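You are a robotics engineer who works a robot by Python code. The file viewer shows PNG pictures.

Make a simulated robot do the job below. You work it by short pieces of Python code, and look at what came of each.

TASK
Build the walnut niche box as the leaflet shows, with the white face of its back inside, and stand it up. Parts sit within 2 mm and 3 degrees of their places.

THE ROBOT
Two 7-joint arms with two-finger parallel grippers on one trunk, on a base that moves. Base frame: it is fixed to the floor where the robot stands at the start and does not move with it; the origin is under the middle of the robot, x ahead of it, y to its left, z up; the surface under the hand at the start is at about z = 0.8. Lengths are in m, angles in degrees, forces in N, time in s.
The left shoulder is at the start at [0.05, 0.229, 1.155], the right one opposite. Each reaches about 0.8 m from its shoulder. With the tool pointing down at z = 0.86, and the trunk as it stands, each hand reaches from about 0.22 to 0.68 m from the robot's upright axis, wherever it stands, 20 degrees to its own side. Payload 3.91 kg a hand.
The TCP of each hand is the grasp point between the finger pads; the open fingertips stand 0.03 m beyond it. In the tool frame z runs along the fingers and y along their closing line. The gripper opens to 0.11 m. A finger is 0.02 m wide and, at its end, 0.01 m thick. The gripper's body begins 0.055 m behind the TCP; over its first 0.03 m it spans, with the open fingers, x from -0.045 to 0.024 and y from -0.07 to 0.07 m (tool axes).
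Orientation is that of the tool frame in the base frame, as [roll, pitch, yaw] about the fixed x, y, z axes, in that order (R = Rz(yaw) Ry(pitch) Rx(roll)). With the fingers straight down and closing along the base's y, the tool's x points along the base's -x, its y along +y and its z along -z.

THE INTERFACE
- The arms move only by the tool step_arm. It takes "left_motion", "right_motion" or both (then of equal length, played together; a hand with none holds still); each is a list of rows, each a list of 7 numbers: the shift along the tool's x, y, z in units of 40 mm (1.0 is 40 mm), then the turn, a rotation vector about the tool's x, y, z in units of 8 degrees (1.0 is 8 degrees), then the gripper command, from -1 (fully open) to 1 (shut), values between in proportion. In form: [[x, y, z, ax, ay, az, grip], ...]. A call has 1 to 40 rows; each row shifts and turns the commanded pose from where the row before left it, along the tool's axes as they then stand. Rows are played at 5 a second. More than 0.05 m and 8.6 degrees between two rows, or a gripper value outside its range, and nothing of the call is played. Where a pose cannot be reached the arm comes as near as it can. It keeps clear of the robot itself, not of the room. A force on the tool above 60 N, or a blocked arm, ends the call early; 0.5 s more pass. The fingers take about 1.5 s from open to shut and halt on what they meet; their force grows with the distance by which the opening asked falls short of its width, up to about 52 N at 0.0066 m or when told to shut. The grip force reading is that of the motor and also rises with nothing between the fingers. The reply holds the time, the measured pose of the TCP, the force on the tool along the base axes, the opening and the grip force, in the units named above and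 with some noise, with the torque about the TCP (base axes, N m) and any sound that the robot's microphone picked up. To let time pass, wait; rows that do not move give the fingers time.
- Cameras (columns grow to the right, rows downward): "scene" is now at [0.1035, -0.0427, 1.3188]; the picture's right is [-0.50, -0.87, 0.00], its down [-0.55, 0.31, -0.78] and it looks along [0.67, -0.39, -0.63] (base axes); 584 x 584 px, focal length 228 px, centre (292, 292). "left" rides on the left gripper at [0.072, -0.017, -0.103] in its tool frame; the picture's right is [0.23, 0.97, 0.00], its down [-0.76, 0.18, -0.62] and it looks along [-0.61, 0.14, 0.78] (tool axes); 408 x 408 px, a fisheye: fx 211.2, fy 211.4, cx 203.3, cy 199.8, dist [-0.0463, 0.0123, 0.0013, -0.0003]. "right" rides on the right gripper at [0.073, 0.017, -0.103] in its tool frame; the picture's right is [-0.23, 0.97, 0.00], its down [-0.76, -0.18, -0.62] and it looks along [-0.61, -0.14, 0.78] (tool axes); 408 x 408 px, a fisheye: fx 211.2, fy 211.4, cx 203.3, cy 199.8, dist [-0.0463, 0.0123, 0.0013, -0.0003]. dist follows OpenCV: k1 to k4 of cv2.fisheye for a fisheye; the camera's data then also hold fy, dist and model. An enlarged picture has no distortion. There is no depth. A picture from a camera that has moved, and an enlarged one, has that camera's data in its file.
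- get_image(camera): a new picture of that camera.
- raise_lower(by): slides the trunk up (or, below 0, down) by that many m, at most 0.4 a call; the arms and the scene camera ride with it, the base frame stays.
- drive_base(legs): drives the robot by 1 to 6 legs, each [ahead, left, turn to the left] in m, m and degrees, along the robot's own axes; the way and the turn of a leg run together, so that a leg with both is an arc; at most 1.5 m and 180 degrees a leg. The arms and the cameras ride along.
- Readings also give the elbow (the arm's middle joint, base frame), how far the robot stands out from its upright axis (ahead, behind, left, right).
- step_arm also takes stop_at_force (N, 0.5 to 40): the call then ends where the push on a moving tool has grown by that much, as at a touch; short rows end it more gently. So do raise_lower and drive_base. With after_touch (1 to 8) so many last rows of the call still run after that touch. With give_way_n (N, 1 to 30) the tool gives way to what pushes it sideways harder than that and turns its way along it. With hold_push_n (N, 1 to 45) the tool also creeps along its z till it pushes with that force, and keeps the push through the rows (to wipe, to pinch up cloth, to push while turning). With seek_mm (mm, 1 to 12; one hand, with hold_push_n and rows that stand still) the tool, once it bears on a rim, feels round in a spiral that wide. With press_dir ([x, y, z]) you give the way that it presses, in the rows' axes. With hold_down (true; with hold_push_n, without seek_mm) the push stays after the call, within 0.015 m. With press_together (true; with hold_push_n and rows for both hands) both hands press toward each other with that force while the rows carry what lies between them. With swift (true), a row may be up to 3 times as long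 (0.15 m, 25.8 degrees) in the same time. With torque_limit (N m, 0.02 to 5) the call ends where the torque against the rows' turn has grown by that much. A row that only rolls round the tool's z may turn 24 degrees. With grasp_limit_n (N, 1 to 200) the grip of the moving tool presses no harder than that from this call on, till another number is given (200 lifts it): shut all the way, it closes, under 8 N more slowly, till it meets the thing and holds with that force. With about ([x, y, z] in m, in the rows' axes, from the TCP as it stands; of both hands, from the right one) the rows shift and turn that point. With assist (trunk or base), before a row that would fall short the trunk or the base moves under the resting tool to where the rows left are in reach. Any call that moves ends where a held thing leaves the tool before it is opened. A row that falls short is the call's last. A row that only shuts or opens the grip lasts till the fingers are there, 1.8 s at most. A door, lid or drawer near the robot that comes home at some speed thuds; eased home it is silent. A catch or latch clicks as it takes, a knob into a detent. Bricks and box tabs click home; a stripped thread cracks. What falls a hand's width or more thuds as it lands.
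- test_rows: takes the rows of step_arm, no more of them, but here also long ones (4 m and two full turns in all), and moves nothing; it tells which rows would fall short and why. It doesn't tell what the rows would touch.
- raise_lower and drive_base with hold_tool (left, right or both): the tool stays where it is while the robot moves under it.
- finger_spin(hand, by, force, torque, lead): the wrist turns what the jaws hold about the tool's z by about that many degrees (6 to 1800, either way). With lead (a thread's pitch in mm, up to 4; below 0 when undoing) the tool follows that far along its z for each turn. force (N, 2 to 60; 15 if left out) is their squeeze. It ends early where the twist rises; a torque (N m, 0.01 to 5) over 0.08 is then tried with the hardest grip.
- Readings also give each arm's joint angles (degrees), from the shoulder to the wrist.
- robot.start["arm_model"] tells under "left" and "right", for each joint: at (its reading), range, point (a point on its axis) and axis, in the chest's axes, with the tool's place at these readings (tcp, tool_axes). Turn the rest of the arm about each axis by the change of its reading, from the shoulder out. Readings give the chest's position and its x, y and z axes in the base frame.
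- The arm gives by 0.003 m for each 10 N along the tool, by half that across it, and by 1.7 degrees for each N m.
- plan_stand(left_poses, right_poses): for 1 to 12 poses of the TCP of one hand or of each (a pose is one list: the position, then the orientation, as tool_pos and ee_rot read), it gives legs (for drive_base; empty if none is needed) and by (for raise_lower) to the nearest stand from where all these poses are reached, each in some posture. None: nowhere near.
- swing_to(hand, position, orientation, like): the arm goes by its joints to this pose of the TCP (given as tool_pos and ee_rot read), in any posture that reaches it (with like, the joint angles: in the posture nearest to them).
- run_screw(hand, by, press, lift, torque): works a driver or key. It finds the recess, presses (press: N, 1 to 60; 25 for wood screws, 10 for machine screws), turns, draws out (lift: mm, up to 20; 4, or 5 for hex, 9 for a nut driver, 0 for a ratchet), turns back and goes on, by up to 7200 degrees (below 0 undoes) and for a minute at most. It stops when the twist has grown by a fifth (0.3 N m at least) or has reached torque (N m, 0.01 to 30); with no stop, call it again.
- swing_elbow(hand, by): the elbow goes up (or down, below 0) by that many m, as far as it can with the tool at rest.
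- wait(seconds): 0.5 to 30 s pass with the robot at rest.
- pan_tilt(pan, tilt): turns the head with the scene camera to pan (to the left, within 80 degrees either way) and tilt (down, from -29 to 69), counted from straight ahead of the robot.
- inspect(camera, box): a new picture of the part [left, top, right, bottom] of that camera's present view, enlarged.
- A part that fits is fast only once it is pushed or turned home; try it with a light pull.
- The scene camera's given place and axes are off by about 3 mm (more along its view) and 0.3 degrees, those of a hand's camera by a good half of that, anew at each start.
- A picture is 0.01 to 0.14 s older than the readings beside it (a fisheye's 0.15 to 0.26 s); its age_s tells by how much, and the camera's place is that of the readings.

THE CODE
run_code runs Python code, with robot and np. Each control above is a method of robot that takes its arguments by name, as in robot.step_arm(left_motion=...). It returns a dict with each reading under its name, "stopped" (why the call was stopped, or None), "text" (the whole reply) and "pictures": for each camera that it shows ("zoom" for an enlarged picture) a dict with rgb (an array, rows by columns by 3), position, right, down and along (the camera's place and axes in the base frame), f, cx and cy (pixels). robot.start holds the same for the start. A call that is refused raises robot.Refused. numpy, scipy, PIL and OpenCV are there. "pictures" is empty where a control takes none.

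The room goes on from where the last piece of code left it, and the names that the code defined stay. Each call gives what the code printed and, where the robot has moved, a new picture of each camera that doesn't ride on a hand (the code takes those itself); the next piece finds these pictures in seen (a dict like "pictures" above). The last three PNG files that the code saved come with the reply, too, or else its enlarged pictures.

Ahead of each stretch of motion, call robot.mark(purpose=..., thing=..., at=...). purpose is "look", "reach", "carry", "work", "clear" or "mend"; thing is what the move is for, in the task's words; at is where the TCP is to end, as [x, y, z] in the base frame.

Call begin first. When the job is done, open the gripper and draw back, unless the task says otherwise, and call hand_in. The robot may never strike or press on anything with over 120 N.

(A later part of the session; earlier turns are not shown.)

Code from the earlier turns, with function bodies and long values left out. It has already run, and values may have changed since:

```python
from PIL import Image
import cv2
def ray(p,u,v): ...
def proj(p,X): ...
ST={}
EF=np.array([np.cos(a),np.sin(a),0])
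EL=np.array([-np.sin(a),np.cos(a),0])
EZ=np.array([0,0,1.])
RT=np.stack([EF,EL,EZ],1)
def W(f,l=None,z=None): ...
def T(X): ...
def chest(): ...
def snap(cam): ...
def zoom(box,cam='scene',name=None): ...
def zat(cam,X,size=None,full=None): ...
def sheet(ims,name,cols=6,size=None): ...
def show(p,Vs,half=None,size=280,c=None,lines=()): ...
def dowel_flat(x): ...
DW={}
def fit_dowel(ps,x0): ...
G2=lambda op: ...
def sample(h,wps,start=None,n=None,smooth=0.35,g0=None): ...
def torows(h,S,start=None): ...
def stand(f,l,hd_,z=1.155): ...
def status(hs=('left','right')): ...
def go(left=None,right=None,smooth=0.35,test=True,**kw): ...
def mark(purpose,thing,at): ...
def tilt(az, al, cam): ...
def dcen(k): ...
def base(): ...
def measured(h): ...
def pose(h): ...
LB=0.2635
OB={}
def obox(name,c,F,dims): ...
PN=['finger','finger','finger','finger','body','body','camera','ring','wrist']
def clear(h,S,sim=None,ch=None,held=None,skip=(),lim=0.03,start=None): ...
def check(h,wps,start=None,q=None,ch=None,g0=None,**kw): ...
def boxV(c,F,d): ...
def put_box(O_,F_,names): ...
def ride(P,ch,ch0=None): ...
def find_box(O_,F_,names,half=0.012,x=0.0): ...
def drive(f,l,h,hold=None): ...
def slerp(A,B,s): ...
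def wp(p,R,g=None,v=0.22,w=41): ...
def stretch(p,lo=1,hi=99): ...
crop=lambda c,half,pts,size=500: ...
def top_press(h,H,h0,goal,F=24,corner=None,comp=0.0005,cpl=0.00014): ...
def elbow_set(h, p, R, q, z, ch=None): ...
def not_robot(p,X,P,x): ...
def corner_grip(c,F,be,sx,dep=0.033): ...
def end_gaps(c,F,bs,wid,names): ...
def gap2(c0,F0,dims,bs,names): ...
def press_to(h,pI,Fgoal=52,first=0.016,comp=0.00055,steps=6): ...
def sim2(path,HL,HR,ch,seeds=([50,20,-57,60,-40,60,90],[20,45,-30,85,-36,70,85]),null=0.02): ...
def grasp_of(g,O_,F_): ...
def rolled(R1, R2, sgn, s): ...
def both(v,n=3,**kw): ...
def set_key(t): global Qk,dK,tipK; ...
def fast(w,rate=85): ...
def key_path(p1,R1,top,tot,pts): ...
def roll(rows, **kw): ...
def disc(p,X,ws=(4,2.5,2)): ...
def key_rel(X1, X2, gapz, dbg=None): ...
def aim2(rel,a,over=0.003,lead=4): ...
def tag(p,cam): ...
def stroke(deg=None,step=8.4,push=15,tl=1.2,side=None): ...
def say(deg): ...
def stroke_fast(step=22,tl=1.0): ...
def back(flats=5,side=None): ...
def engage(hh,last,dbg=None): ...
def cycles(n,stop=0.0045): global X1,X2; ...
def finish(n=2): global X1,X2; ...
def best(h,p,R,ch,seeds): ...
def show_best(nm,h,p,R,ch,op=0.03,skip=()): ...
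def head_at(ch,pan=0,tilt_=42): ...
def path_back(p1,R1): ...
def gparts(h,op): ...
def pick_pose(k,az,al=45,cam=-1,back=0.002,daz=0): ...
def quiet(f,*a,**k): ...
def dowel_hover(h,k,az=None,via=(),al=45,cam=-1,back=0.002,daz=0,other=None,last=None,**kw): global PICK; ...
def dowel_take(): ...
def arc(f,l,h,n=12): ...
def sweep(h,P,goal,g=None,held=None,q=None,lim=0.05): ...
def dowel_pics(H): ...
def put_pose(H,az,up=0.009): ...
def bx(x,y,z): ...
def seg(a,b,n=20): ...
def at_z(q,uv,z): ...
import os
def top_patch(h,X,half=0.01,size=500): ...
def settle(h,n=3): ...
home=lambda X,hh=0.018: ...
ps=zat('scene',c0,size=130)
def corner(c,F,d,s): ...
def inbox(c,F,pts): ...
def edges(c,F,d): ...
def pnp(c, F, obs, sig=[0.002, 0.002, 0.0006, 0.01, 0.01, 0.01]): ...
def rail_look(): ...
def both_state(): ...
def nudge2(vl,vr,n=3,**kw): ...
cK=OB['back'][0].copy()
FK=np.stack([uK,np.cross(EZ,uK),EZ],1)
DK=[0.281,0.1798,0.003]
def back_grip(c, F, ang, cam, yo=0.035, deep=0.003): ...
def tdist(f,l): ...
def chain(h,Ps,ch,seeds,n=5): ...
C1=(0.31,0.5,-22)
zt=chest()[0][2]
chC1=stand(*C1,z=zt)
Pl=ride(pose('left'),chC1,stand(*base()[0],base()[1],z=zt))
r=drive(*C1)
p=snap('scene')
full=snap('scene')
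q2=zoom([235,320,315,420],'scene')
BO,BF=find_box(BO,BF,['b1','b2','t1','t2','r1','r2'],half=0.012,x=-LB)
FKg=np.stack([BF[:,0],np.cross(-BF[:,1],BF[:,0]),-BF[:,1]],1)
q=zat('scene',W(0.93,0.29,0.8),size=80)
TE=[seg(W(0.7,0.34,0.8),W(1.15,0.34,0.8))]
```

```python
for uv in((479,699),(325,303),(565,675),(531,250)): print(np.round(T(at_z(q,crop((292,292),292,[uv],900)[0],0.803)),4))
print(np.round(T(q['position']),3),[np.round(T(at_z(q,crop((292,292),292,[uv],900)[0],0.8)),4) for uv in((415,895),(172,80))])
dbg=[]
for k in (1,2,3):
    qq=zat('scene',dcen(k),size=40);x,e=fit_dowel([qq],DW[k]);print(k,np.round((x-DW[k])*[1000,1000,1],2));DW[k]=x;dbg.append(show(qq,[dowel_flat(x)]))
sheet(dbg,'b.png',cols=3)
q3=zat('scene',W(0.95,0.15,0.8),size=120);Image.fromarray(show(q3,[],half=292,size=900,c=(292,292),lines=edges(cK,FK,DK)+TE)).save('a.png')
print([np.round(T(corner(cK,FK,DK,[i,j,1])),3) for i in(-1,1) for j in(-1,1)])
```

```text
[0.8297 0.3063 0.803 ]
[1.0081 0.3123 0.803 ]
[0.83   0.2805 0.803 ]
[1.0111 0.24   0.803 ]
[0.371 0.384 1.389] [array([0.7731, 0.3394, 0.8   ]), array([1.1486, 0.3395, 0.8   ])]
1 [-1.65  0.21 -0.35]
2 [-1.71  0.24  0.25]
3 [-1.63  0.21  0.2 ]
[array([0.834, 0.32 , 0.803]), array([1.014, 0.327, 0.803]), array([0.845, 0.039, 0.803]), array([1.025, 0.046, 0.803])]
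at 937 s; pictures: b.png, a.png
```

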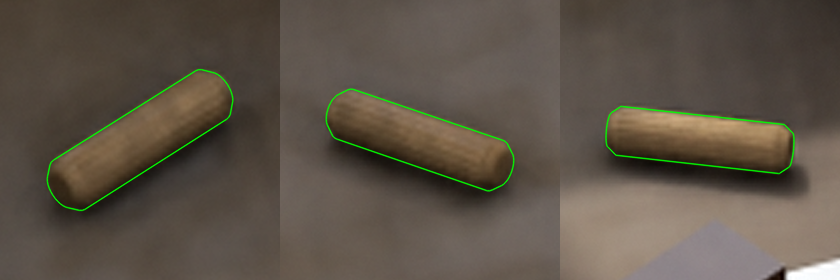

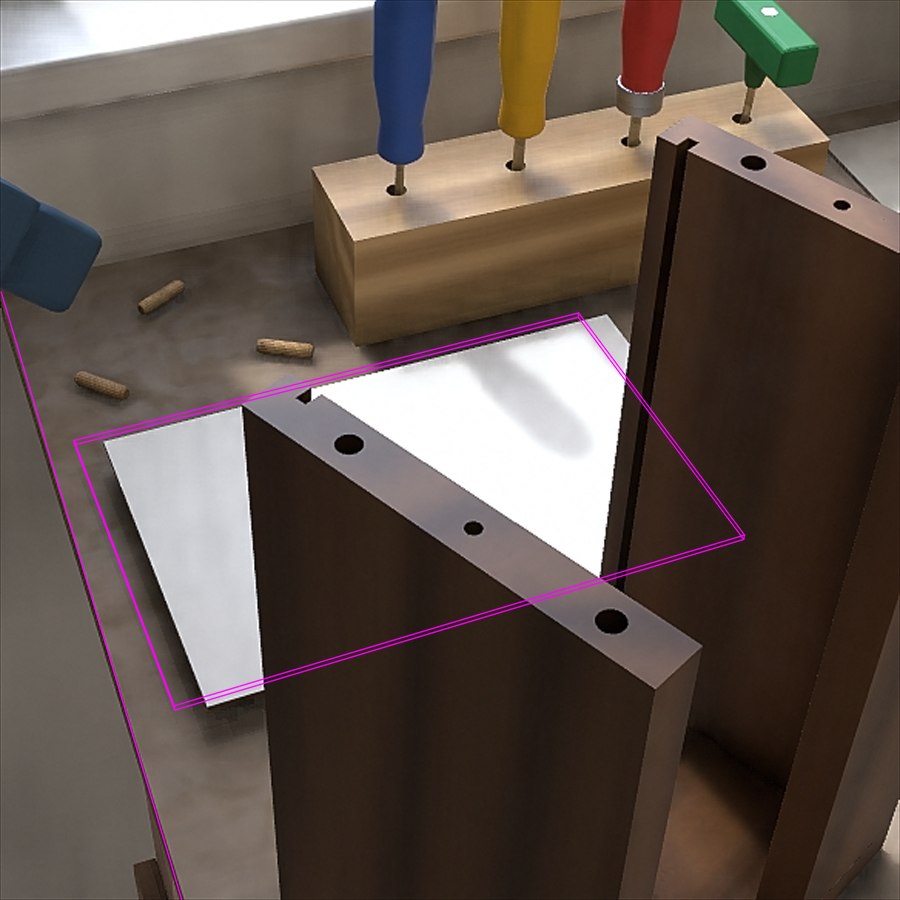

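```python
def tri(obs):
    A=np.zeros((3,3));b=np.zeros(3)
    for p,uv in obs:
        o,d=ray(p,*uv);M=np.eye(3)-np.outer(d,d);A+=M;b+=M@o
    X=np.linalg.solve(A,b);return X,[round(float(np.linalg.norm((np.eye(3)-np.outer(ray(p,*uv)[1],ray(p,*uv)[1]))@(X-p['position'])))*1000,2) for p,uv in obs]
print(np.round(T(ps['position']),3))
for a,b in(((10.5,311.5),(479,699)),((30,163),(325,303))):
    X,e=tri([(ps,crop((292,292),292,[a],600)[0]),(q,crop((292,292),292,[b],900)[0])]);print(np.round(T(X),4),e)
qa=zat('scene',W(0.84,0.3,0.8),size=26);sheet([show(stretch(qa),[],half=292,size=700,c=(292,292)),show(ps,[],half=130,size=700,c=(120,250))],'a.png',cols=2)
```

```text
[0.27  0.111 1.389]
[0.8201 0.3079 0.8158] [0.33, 0.33]
[0.9934 0.3139 0.8169] [0.3, 0.3]
at 937 s; pictures: a.png
```

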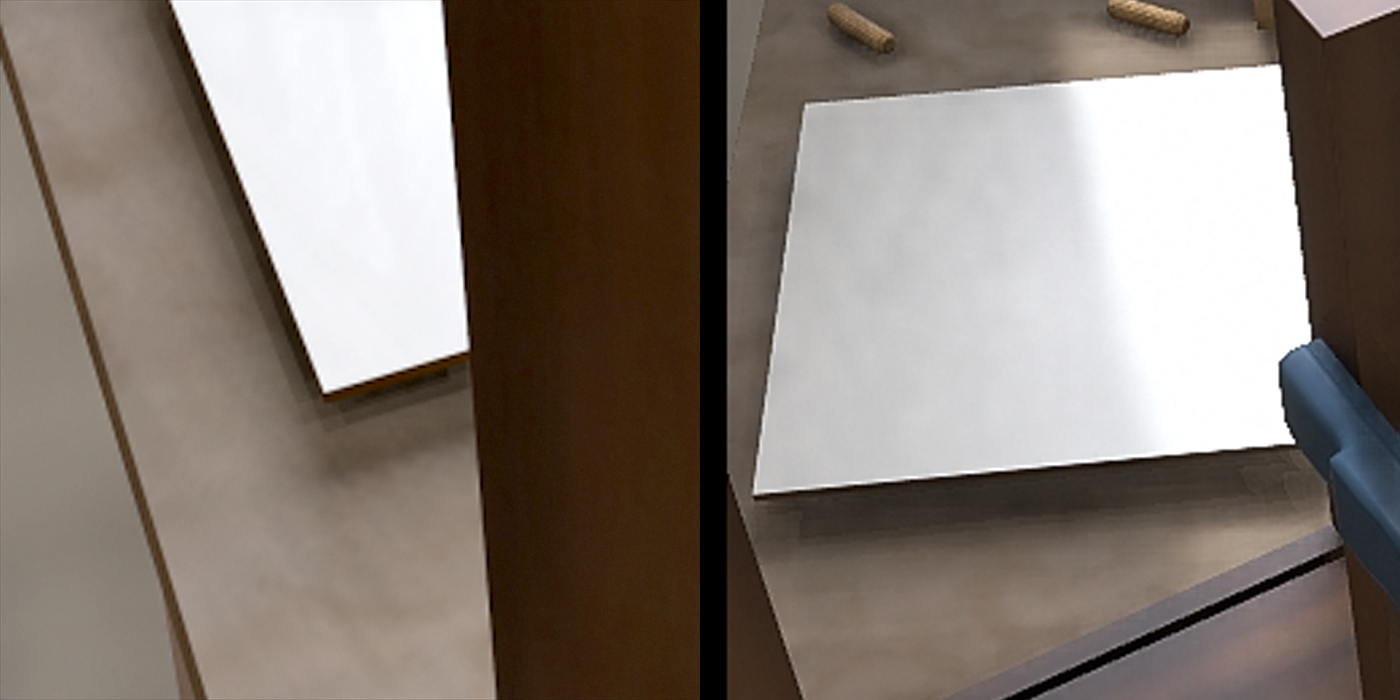

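```python
for n,V in zip(PN,gparts('left',0.0)): print(n,np.round(V.min(0)*1000),np.round(V.max(0)*1000))
def boxpatch(p,x,y0,y1,z0,z1,res=0.00005):
    ys=np.arange(y0,y1,res);zs=np.arange(z0,z1,res);Yg,Zg=np.meshgrid(ys,zs,indexing='ij');X=BO+np.stack([np.full_like(Yg,x),Yg,Zg],-1).reshape(-1,3)@BF.T
    uv=proj(p,X).reshape(*Yg.shape,2).astype(np.float32);return cv2.remap(p['rgb'],uv[...,0]-.5,uv[...,1]-.5,cv2.INTER_CUBIC)
ims=[]
for z0 in(-0.004,0.178):
    qq=stretch(zat('scene',bx(-LB,-0.012,z0+0.013),size=24));im=boxpatch(qq,-LB,-0.038,0.004,z0,z0+0.026).copy()
    for k in range(0,27,2): cv2.line(im,(k*20,0),(k*20,10),(0,255,0),1)
    for k in range(0,43,2): cv2.line(im,(0,k*20),(10,k*20),(0,255,0),1)
    ims.append(im[:840,:520])
Image.fromarray(np.hstack(ims)).save('a.png')
```

```text
finger [-10.   0.   0.] [10. 10. 30.]
finger [-10. -10.   0.] [10. -0. 30.]
finger [-10.   0. -55.] [10. 17.  0.]
finger [-10. -17. -55.] [10. -0.  0.]
body [ -25.  -61. -108.] [ 25.  61. -55.]
body [ -46.  -26. -100.] [-20.  26. -55.]
camera [  56.  -38. -136.] [106.   1. -92.]
ring [ -40.  -40. -135.] [  40.   40. -110.]
wrist [ -45.  -45. -235.] [  45.   45. -150.]
at 937 s; pictures: a.png
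```

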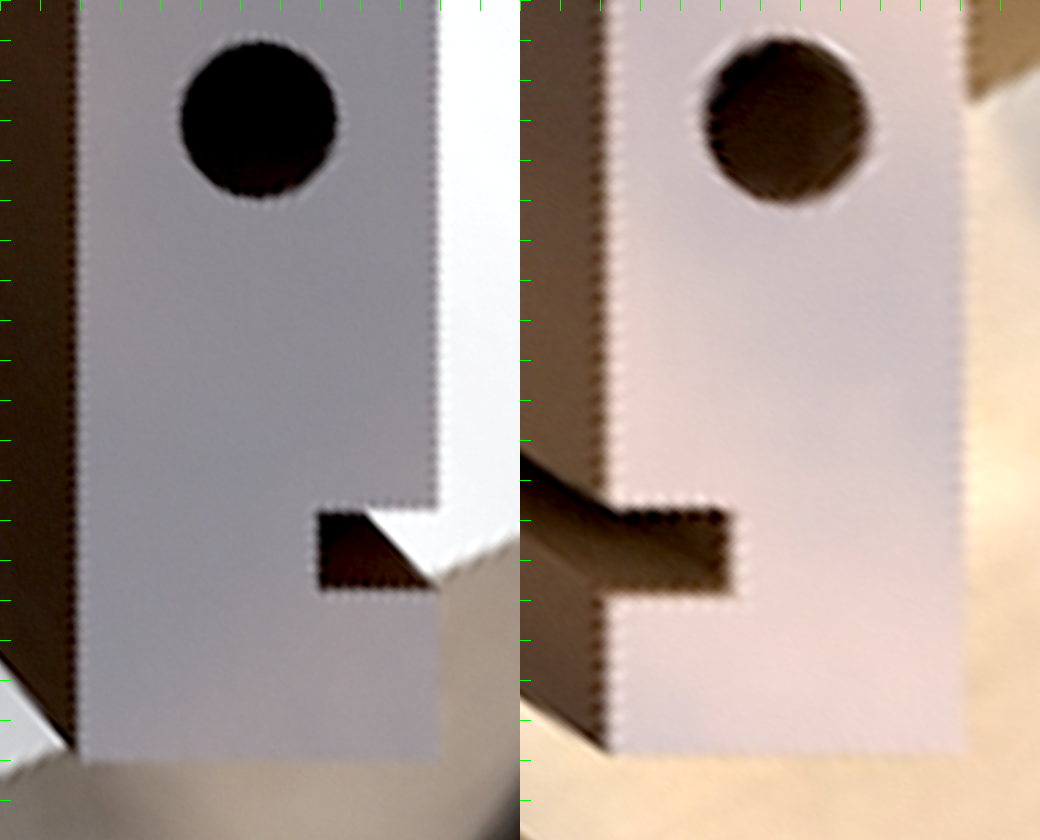

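```python
import glob,json
fs=sorted(glob.glob('**/*_right.png',recursive=True)+glob.glob('**/*_left.png',recursive=True));print(len(fs),fs[-3:])
if not fs:
    print(os.listdir('.')[:20],os.listdir('..')[:20])
else:
    im=Image.open(fs[-1]);print(im.info)
```

```text
665 ['pics/994_right.png', 'pics/996_right.png', 'pics/999_right.png']
{}
at 937 s; pictures: none, as the robot has not moved
```

```python
fs=sorted(fs,key=lambda f:int(os.path.basename(f).split('_')[0]));print(sorted(os.listdir('pics'))[-6:])
sel=[];last=None
for f in fs:
    a=np.array(Image.open(f).convert('RGB'));s=cv2.resize(a,(24,24),interpolation=cv2.INTER_AREA).astype(float)
    if all(np.abs(s-x[1]).mean()>9 for x in sel[-6:]): sel.append((f,s,a))
print(len(sel))
ims=[]
for f,s,a in sel:
    a=cv2.resize(a,(204,204),interpolation=cv2.INTER_AREA);cv2.putText(a,os.path.basename(f)[:-4],(2,12),0,0.45,(255,255,0),1);ims.append(a)
sheet(ims[-80:],'a.png',cols=10)
```

```text
['996_right.json', '996_right.png', '997_scene.json', '997_scene.png', '999_right.json', '999_right.png']
150
at 937 s; pictures: none, as the robot has not moved
```

View /workdir/runs/start0/a.png

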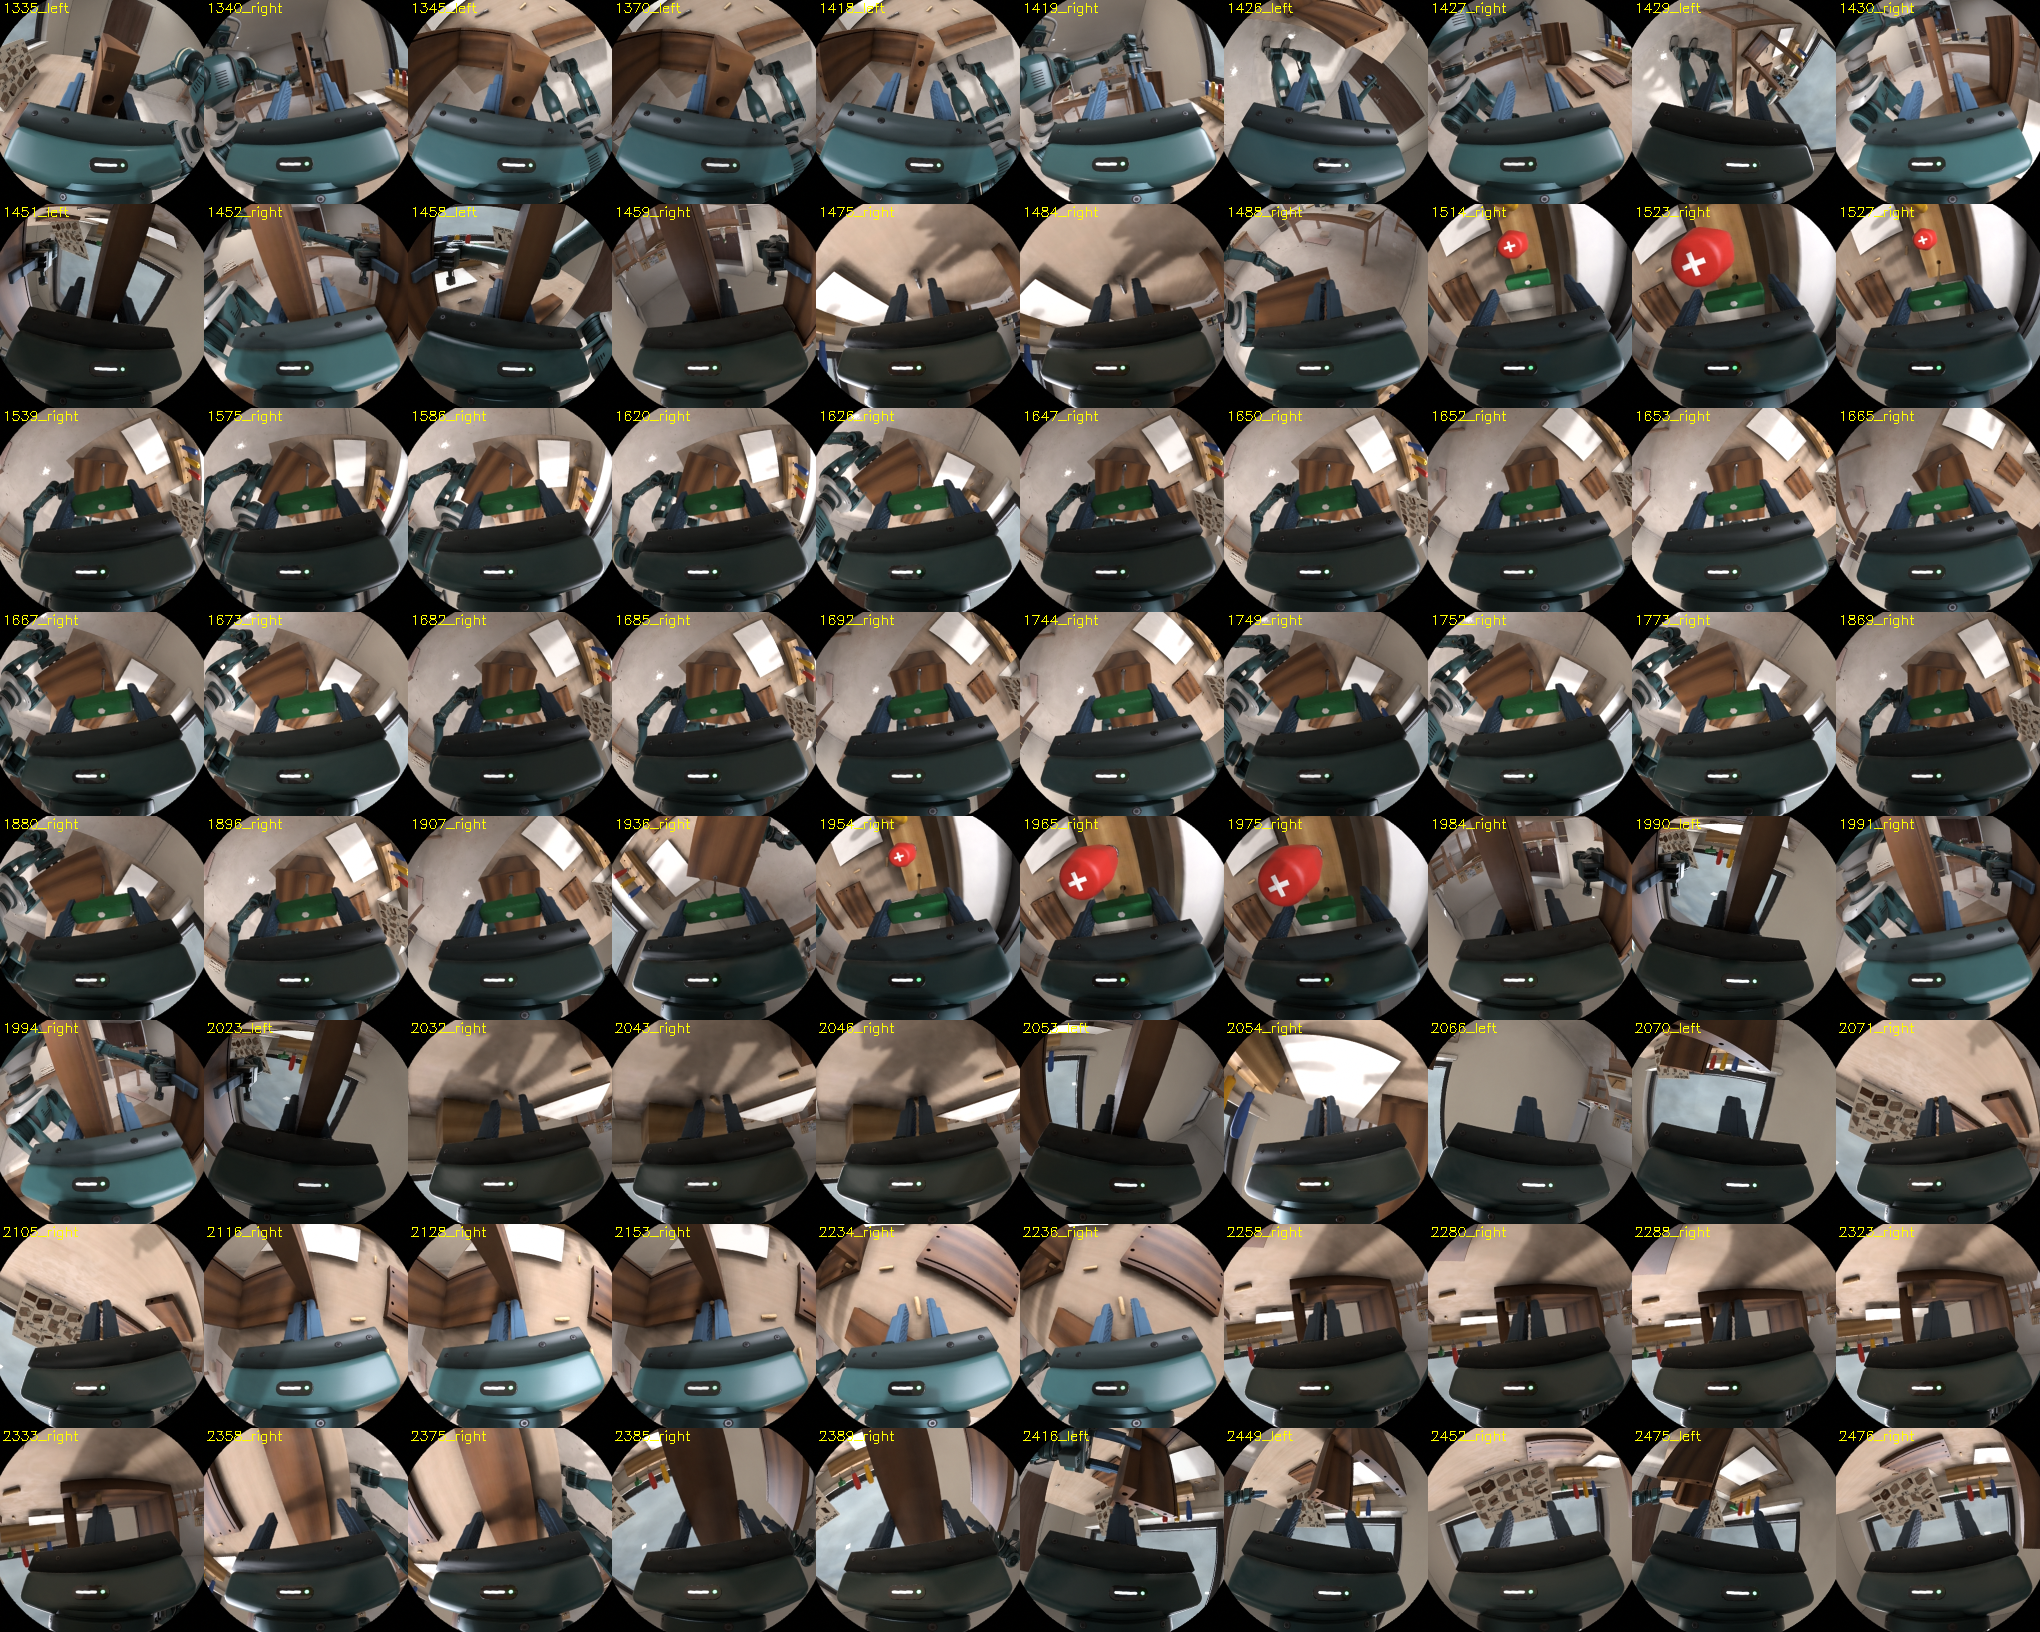

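```python
def load(f):
    j=json.load(open(f[:-4]+'.json'));j['rgb']=np.array(Image.open(f).convert('RGB'))
    for k in('position','right','down','along'): j[k]=np.array(j[k],float)
    return j
print(json.load(open(fs[-1][:-4]+'.json')))
out=[]
for f in fs:
    try: j=load(f)
    except Exception as e: continue
    for X in(W(0.825,0.28,0.812),W(0.828,0.08,0.812),W(0.91,0.035,0.812)):
        d=X-j['position'];
        if d@j['along']<0.3*np.linalg.norm(d): continue
        uv=proj(j,X)[0]
        if 5<uv[0]<403 and 5<uv[1]<260: out.append((round(np.degrees(np.arcsin(-d[2]/np.linalg.norm(d))),1),round(np.linalg.norm(d),2),f,uv.round()))
out.sort(key=lambda x:x[0]);seenf=set();ims=[]
for o in out:
    if (o[0]//1,o[1]) in seenf: continue
    seenf.add((o[0]//1,o[1]));j=load(o[2]);im=show(j,[],half=45,size=400,c=o[3]);cv2.putText(im,'%s %s %s'%(os.path.basename(o[2])[:-4],o[0],o[1]),(2,14),0,0.5,(255,255,0),1);ims.append(im)
    if len(ims)==20: break
sheet(ims,'b.png',cols=5)
```

```text
{'position': [0.44, -0.2507, 0.9752], 'right': [0.6251, 0.752, 0.2094], 'down': [-0.3047, -0.012, 0.9523], 'along': [0.7186, -0.6591, 0.2216], 'f': 211.2, 'cx': 203.3, 'cy': 199.8, 'fy': 211.4, 'dist': [-0.0463, 0.0123, 0.0013, -0.0003], 'model': 'fisheye', 'age_s': 0.249}
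at 937 s; pictures: b.png
```

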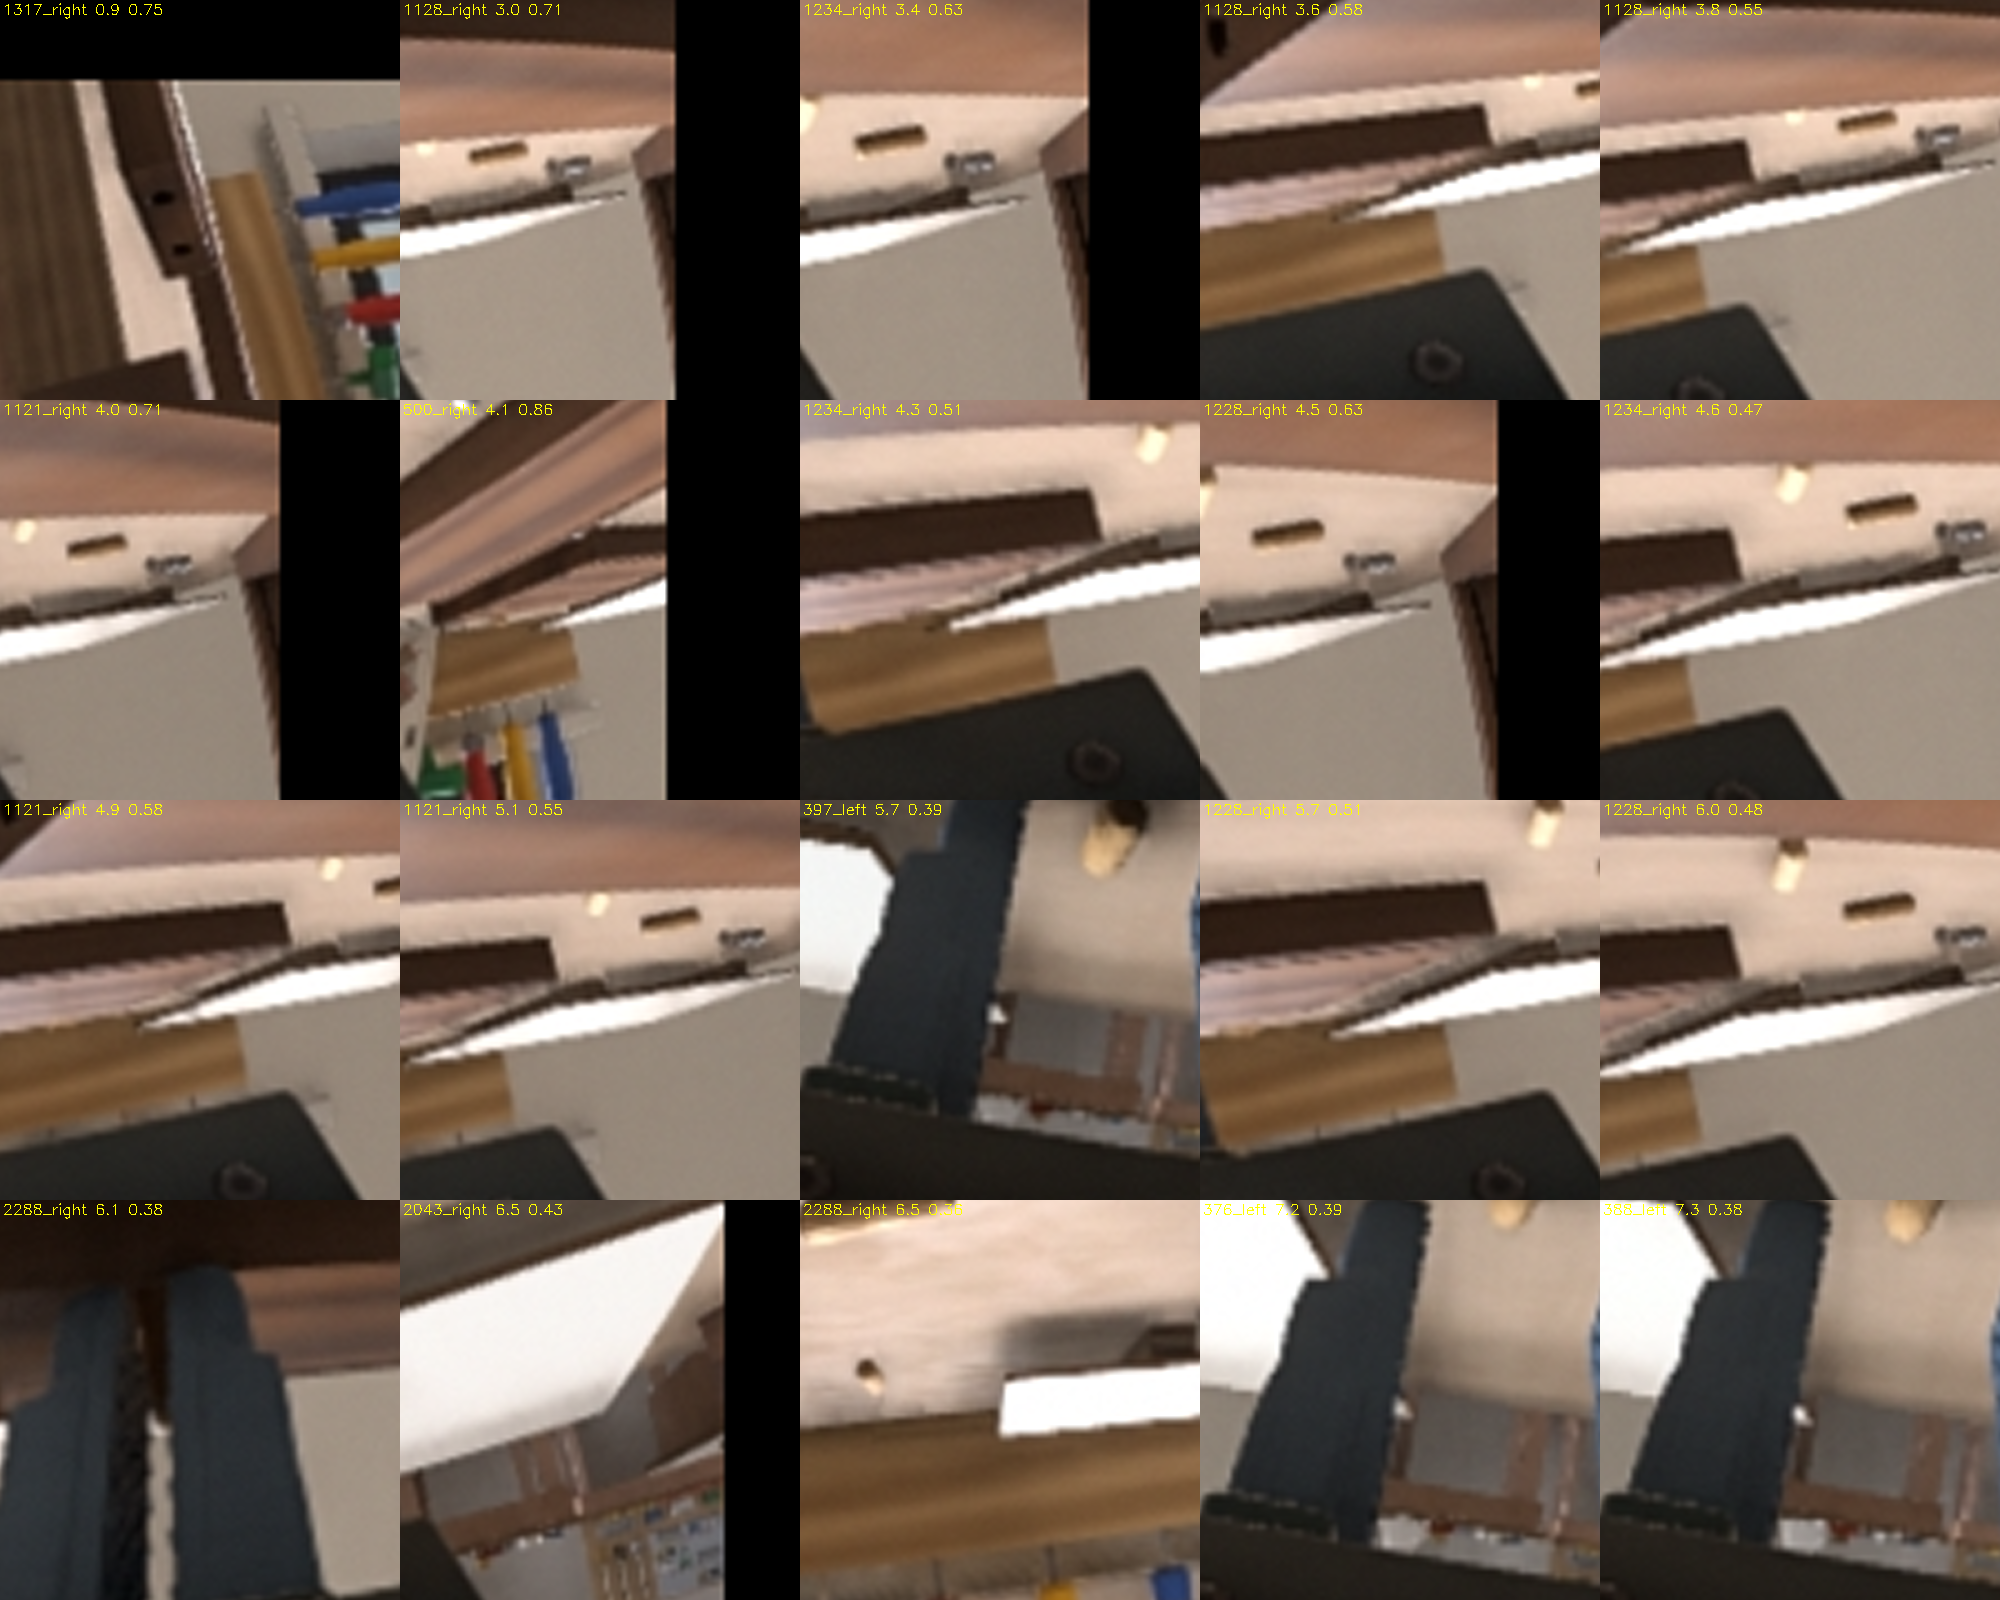

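```python
DK=[0.2745,0.175,0.003]
cs=[at_z(q,crop((292,292),292,[uv],900)[0],0.815) for uv in((479,699),(325,303))];cs.append(at_z(q3,crop((292,292),292,[(607,315)],900)[0],0.815));print([np.round(T(c),4) for c in cs],np.linalg.norm(cs[0]-cs[1]),np.linalg.norm(cs[1]-cs[2]))
uK=(cs[2]-cs[1])/np.linalg.norm(cs[2]-cs[1]);FK=np.stack([uK,np.cross(EZ,uK),EZ],1);cK=(cs[0]+cs[2])/2-0.0015*EZ;obox('back',cK,FK,DK)
ims=[]
for f,X,hf in(('2046_right',W(0.9,0.08,0.806),70),('2288_right',W(0.85,0.08,0.806),28),('1234_right',W(0.85,0.17,0.806),45),('1475_right',W(0.85,0.17,0.806),70),('1128_right',W(0.85,0.2,0.806),40),('2258_right',W(0.85,0.08,0.806),28)):
    j=load('pics/'+f+'.png');c=proj(j,X)[0];print(f,np.round(T(j['position']),3),c,hf);j['rgb']=(255*(j['rgb']/255.)**0.6).astype(np.uint8);ims.append(show(j,[],half=hf,size=640,c=c,lines=[seg(corner(cK,FK,DK,[1,-1,1]),corner(cK,FK,DK,[-1,-1,1]))]))
sheet(ims,'b.png',cols=3)
```

```text
[array([0.8203, 0.3079, 0.815 ]), array([0.9951, 0.3138, 0.815 ]), array([1.0048, 0.0389, 0.815 ])] 0.1748177487549264 0.2750791722107655
2046_right [ 0.904 -0.141  0.861] [339.9648 161.1156] 70
2288_right [0.554 0.014 0.852] [ 96.0085 186.3385] 28
1234_right [ 0.507 -0.267  0.85 ] [360.2957 176.9989] 45
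1475_right [ 0.718 -0.007  0.897] [126.7534 201.7334] 70
1128_right [ 0.455 -0.324  0.849] [371.8911 177.2621] 40
2258_right [0.559 0.015 0.875] [ 92.9798 175.0246] 28
at 937 s; pictures: b.png
```

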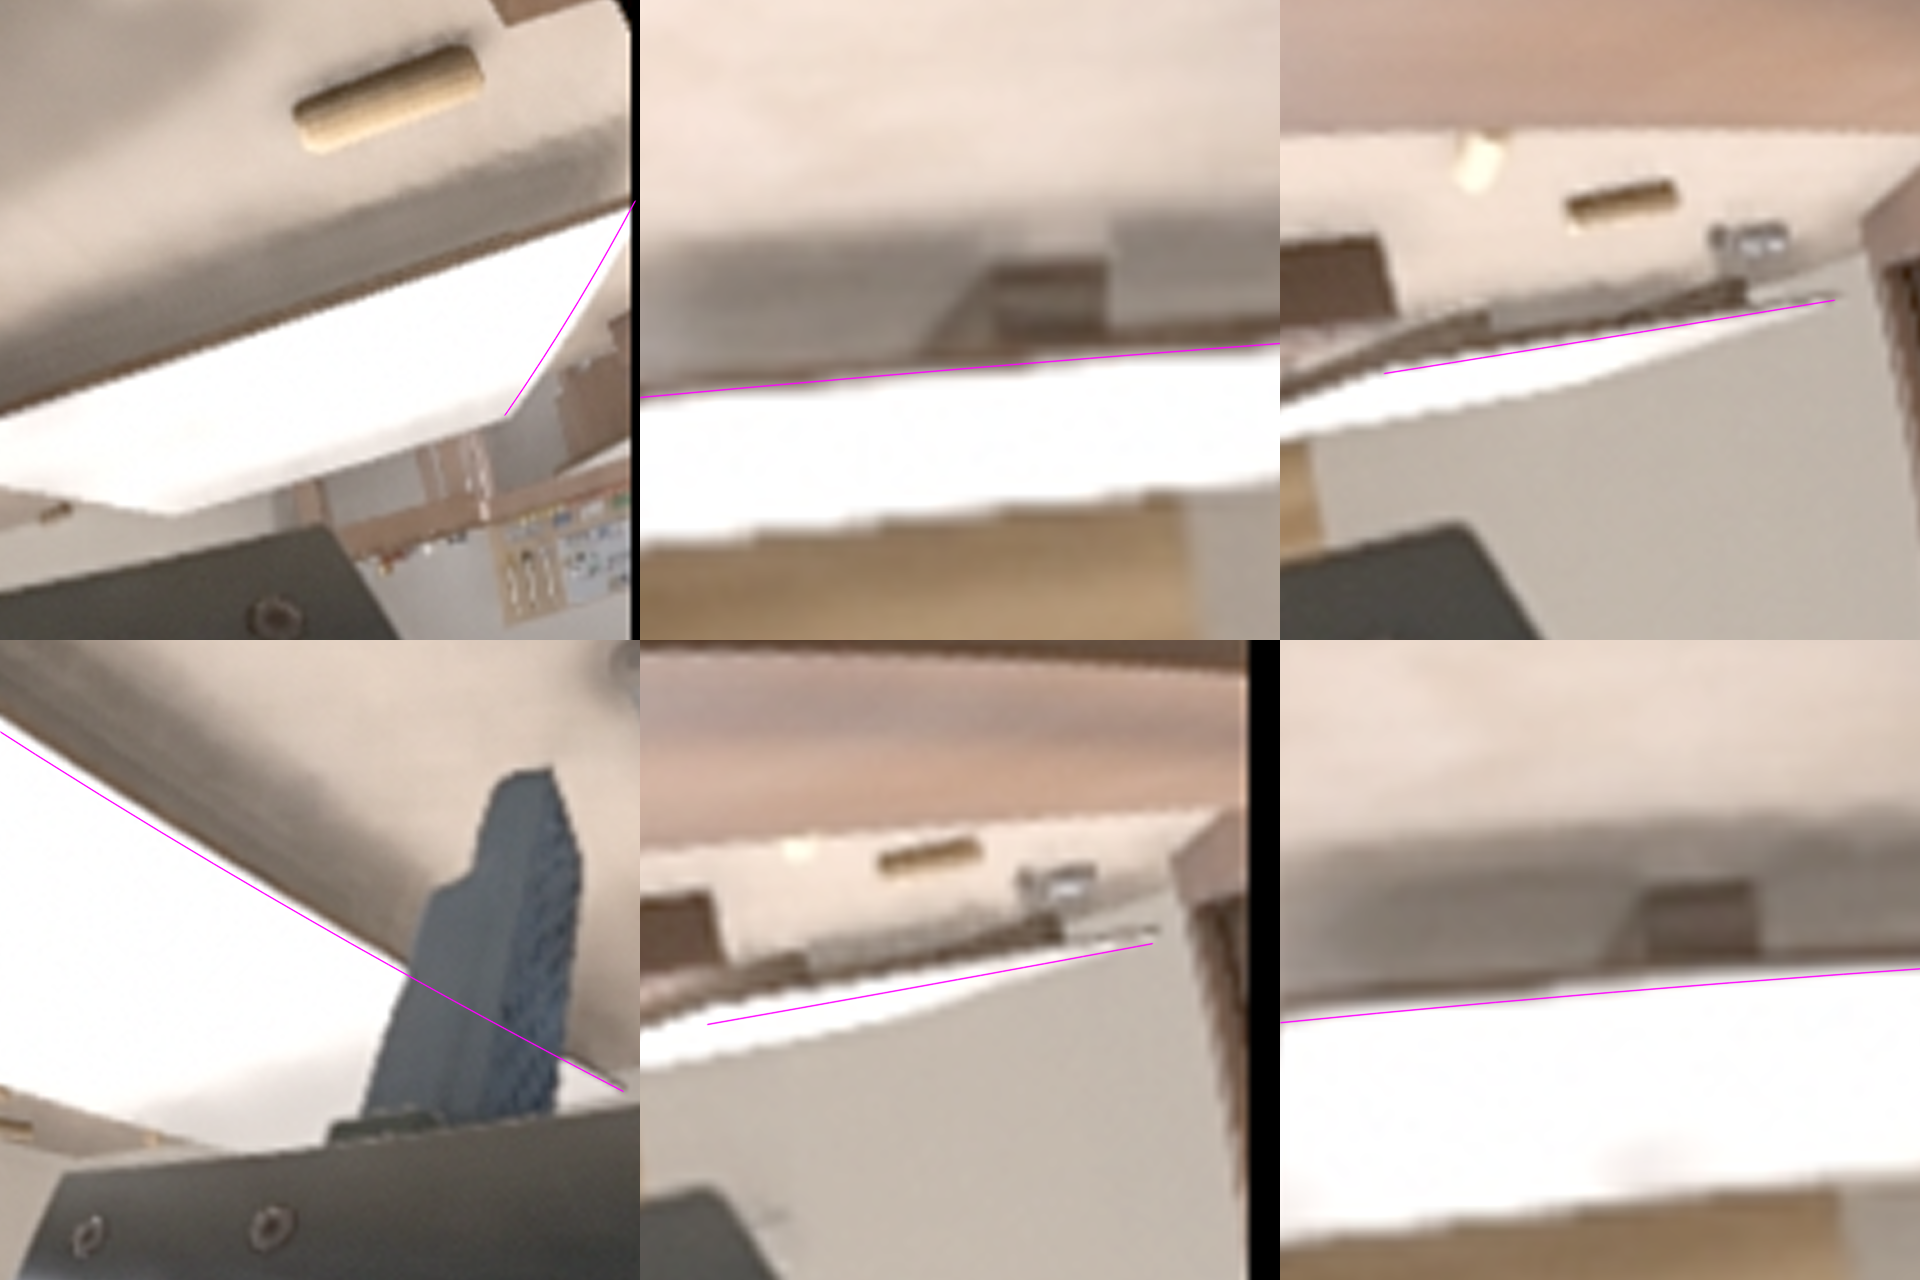

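```python
for f,X,hf,pts in(('2288_right',W(0.85,0.08,0.806),28,[(345,262),(468,256)]),('2258_right',W(0.85,0.08,0.806),28,[(362,246),(478,241)]),('1234_right',W(0.85,0.17,0.806),45,[(468,290),(430,295),(210,322)]),('1128_right',W(0.85,0.2,0.806),40,[(424,285),(168,326)])):
    j=load('pics/'+f+'.png');c=proj(j,X)[0]
    for uv in crop(c,hf,pts,640):
        o,d=ray(j,*uv);ff=0.838;Xf=o+d*(ff-T(o)[0])/T(d)[0];print(f,np.round(T(at_z(j,uv,0.8)),3),np.round(T(Xf),4),np.round(FK.T@(Xf-cK),3))
```

```text
2288_right [0.844 0.083 0.8  ] [0.838  0.0811 0.8011] [ 0.09  -0.078 -0.012]
2288_right [0.845 0.099 0.8  ] [0.838  0.0972 0.8013] [ 0.073 -0.077 -0.012]
2258_right [0.839 0.084 0.8  ] [0.838  0.0835 0.8001] [ 0.087 -0.078 -0.013]
2258_right [0.839 0.099 0.8  ] [0.838  0.0987 0.8003] [ 0.072 -0.077 -0.013]
1234_right [0.868 0.312 0.8  ] [0.838  0.2634 0.8042] [-0.093 -0.071 -0.009]
1234_right [0.868 0.278 0.8  ] [0.838  0.2325 0.8042] [-0.062 -0.072 -0.009]
1234_right [0.862 0.121 0.8  ] [0.838  0.0943 0.8034] [ 0.076 -0.077 -0.01 ]
1128_right [0.843 0.272 0.8  ] [0.838  0.2649 0.8006] [-0.094 -0.071 -0.013]
1128_right [0.85  0.108 0.8  ] [0.838  0.0952 0.8015] [ 0.075 -0.077 -0.012]
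at 937 s; pictures: none, as the robot has not moved
```

```python
for s_ in(1,-1): obox('batten%d'%s_,cK+FK@[s_*0.082,0,-0.0075],FK,[0.016,0.155,0.012])
cKg=bx(0.0055-DK[0]/2,-0.01045,0.1);pl,Rl=pose('left');bs=(*base()[0],base()[1])
def back_plan(z,az,al,f,cam,verbose=True,sg=None):
    ch=stand(*bs,z=z);dz=(z-chest()[0][2])*EZ;Rd=tilt(az,al,-1);p0=W(f,0.195,0.815)-Rd@[0.01,0,0.03];p1=p0+0.052*EL
    P=back_grip(cK+0.05*EL,FK,60,cam,deep=0.001);Q=back_grip(cKg,FKg,60,cam,deep=0.001)
    w1=[wp(p0*0.5+0.5*(pl+dz)+0.03*EL+0.03*EF,slerp(Rl,Rd,0.6)),wp(p0+0.04*EZ,Rd,G2(0.05)),wp(p0,Rd),wp(p1,Rd)]
    s1=check('left',w1,start=(pl+dz,Rl),ch=ch,skip=(('finger','back'),'batten1','batten-1',('finger','table')))
    pre=P[0]+0.05*EL-0.02*EF
    rl=(lambda t:slerp(Rd,P[1],t)) if sg is None else (lambda t:rolled(Rd,P[1],sg,t))
    w2=[wp(p1+0.02*EZ,Rd),wp(pre+0.06*EZ-0.02*EL,rl(0.5)),wp(pre+0.012*EZ,P[1],G2(0.012)),wp(pre,P[1]),wp(*P)]
    s2=check('left',w2,start=(p1,Rd),q=s1['q'][-1],ch=ch,g0=G2(0.05),skip=('back','batten1','batten-1'))
    Vh=[(boxV(cK+0.05*EL,FK,DK)-P[0])@P[1]];Yb=BF[:,1]
    w3=[wp(P[0]+0.06*EZ,P[1]),wp(P[0]+0.25*EZ+0.02*EL,slerp(P[1],Q[1],0.45)),wp(Q[0]+0.29*EZ+0.09*Yb,slerp(P[1],Q[1],0.95)),wp(Q[0]+0.285*EZ,Q[1])]
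    s3=check('left',w3,start=P,q=s2['q'][-1],ch=ch,g0=1.0,held=Vh,skip=('back','batten1','batten-1'))
    s4=check('left',[wp(*Q)],start=(Q[0]+0.285*EZ,Q[1]),q=s3['q'][-1],ch=ch,g0=1.0,skip=('back',))
for z,az,al,f,cam in[(1.233,-65,45,0.88,1),(1.19,-70,42,0.89,1),(1.19,-70,42,0.89,-1)]:
    print('==',z,az,al,f,cam);back_plan(z,az,al,f,cam)
```

```text
== 1.233 -65 45 0.88 1
left n 13 err 0.0 margin 17 elbow z min 1.03 q end [45, 13, -52, 57, 58, -41, -23]
left clear: finger-xbot 30@2
left n 15 err 0.0 margin 37 elbow z min 0.94 q end [18, 14, -45, 61, -109, -32, 49]
left clear: finger-table -3@14, body-table 3@14, body-leg 19@14, finger-leg 20@14, body-apron 22@14, finger-apron 25@14
left n 19 err 0.0 margin 1 elbow z min 0.94 q end [167, 14, -143, 103, -5, 16, -17]
left clear: held-xtop -9@5, body-table 3@0, finger-table 11@0, held-xbot 16@18, held-table 25@0, body-leg 27@0
left n 9 err 0.0 margin 0 elbow z min 1.36 q end [119, 25, -133, 120, 9, -31, -66]
left clear: finger-xbot 10@8, body-xbot 16@8
== 1.19 -70 42 0.89 1
left n 12 err 0.0 margin 18 elbow z min 1.01 q end [51, 13, -50, 56, 62, -50, -28]
left clear: finger-xbot 21@1
left n 15 err 0.0 margin 37 elbow z min 0.91 q end [18, 19, -45, 73, -92, -30, 32]
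left clear: finger-table -3@14, body-table 3@14, body-leg 19@14, finger-leg 20@14, body-apron 22@14, finger-apron 25@14
left n 19 err 0.0 margin 12 elbow z min 0.91 q end [140, 31, -102, 97, 108, -45, -150]
left clear: held-xtop -9@5, body-table 3@0, finger-table 11@0, held-xbot 16@18, held-table 25@0, body-leg 27@0
left n 9 err 0.0 margin 23 elbow z min 1.26 q end [107, 36, -110, 121, 36, -37, -105]
left clear: finger-xbot 10@8, body-xbot 16@8
== 1.19 -70 42 0.89 -1
left n 12 err 0.0 margin 18 elbow z min 1.01 q end [51, 13, -50, 56, 62, -50, -28]
left clear: finger-xbot 21@1
left n 19 err 0.0 margin 7 elbow z min 0.88 q end [6, -16, 9, 73, 116, -17, -44]
left clear: finger-table -3@18, camera-xbot 12@18, camera-xA 13@18, camera-table 15@18, finger-leg 20@18, body-table 21@18, finger-apron 25@18
left n 19 err 0.8 margin 0 elbow z min 0.88 q end [158, 24, -126, 97, 137, -30, 14]
left clear: held-xtop -9@5, finger-table 11@0, camera-xbot 12@0, held-xbot 16@18, camera-xA 21@0, body-table 21@0, held-table 25@0, camera-table 28@0
left n 9 err 37.5 margin 0 elbow z min 1.42 q end [140, 9, -147, 121, 164, 27, -21]
left clear: finger-xbot 10@8, body-xbot 16@8
at 937 s; pictures: none, as the robot has not moved
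```

```python
Rd=tilt(-65,45,-1);pd0=W(0.88,0.195,0.815)-Rd@[0.01,0,0.03];pd1=pd0+0.052*EL;Yb=BF[:,1]
P=back_grip(cK+0.05*EL,FK,60,1,deep=0.001);Q=back_grip(cKg,FKg,60,1,deep=0.001);pre=P[0]+0.045*EL-0.02*EF
def back_carry(P,Q):
    return [wp(P[0]+0.04*EZ+0.004*EF,P[1],v=0.1),wp(P[0]+0.30*EZ+0.015*EF,slerp(P[1],Q[1],0.12)),wp(P[0]*0.8+0.2*Q[0]+0.44*EZ,slerp(P[1],Q[1],0.55)),wp(Q[0]+0.305*EZ+0.04*Yb,slerp(P[1],Q[1],0.95)),wp(Q[0]+0.279*EZ,Q[1],v=0.1)]
w1=[wp(pd0*0.5+0.5*pl+0.03*EL+0.03*EF,slerp(Rl,Rd,0.6)),wp(pd0+0.04*EZ,Rd,G2(0.05)),wp(pd0,Rd),wp(pd1,Rd)]
w2=[wp(pd1+0.02*EZ,Rd),wp(pre+0.06*EZ-0.02*EL,slerp(Rd,P[1],0.5)),wp(pre+0.012*EZ,P[1],G2(0.012)),wp(pre,P[1]),wp(*P)]
w3=back_carry(P,Q);Vh=[(boxV(cK+0.05*EL,FK,DK)-P[0])@P[1]]
S=sample('left',w3,start=P,g0=1.0);clear('left',S,None,held=Vh,skip=('back','batten1','batten-1'),lim=0.04)
allw=w1+w2+w3+[wp(*Q)]
rows=torows('left',[(w['p'],w['R'],0.0) for w in allw]);print(robot.test_rows(left_motion=rows)['text'])
```

```text
left clear: held-xtop -2@11, body-table 3@0, finger-table 7@0, held-xbot 10@22, held-table 18@0, body-leg 23@0, body-apron 26@0, finger-leg 28@0, held-xA 31@0, held-rack 32@2, finger-apron 33@0, held-leg 38@0, ring-table 39@0
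every row is in reach
at 937 s; pictures: scene
```

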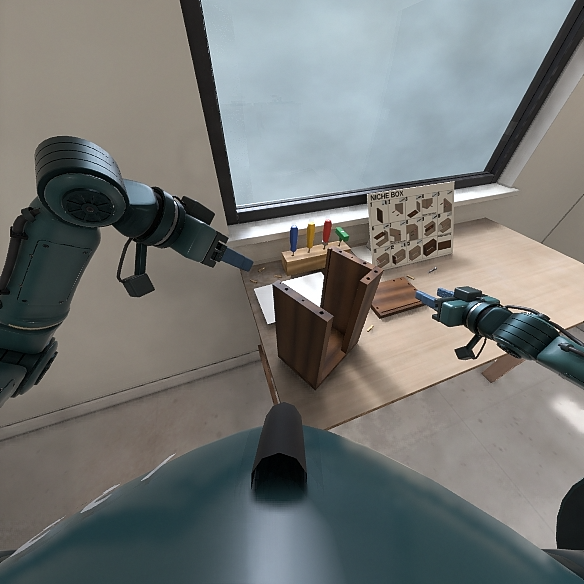

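```python
h='left';mark('reach','back',pd0)
go(left=[wp(pd0*0.5+0.5*pl+0.03*EL+0.035*EF,slerp(Rl,Rd,0.6)),wp(pd0+0.04*EZ,Rd,G2(0.05)),wp(pd0+0.004*EZ,Rd,v=0.08),wp(pd0-0.008*EZ,Rd,v=0.025)],loaded=True);print(np.round(T(ST['left_force']),1),np.round(T(measured(h)[0]-pd0)*1000,1))
F=T(ST['left_force']);assert 2<F[2]<20
mark('work','back',pd1)
go(left=[wp(pd0-0.008*EZ+0.049*EL,Rd,v=0.05)],smooth=0.3,loaded=True);print(np.round(T(ST['left_force']),1),np.round(T(measured(h)[0]-pd0)*1000,1))
q=zat('scene',W(0.93,0.31,0.81),size=80);Image.fromarray(show(q,[],half=292,size=900,c=(292,292),lines=edges(cK+0.05*EL,FK,DK)+TE)).save('a.png')
```

```text
>>  stops so far: 1
[-2.6  4.2 12.8] [-0.6  1.1  1.1]
>>  stops so far: 1
[ 0.1 -0.2 12.8] [ 2.2 47.2  0.9]
at 942 s; pictures: scene, a.png
```

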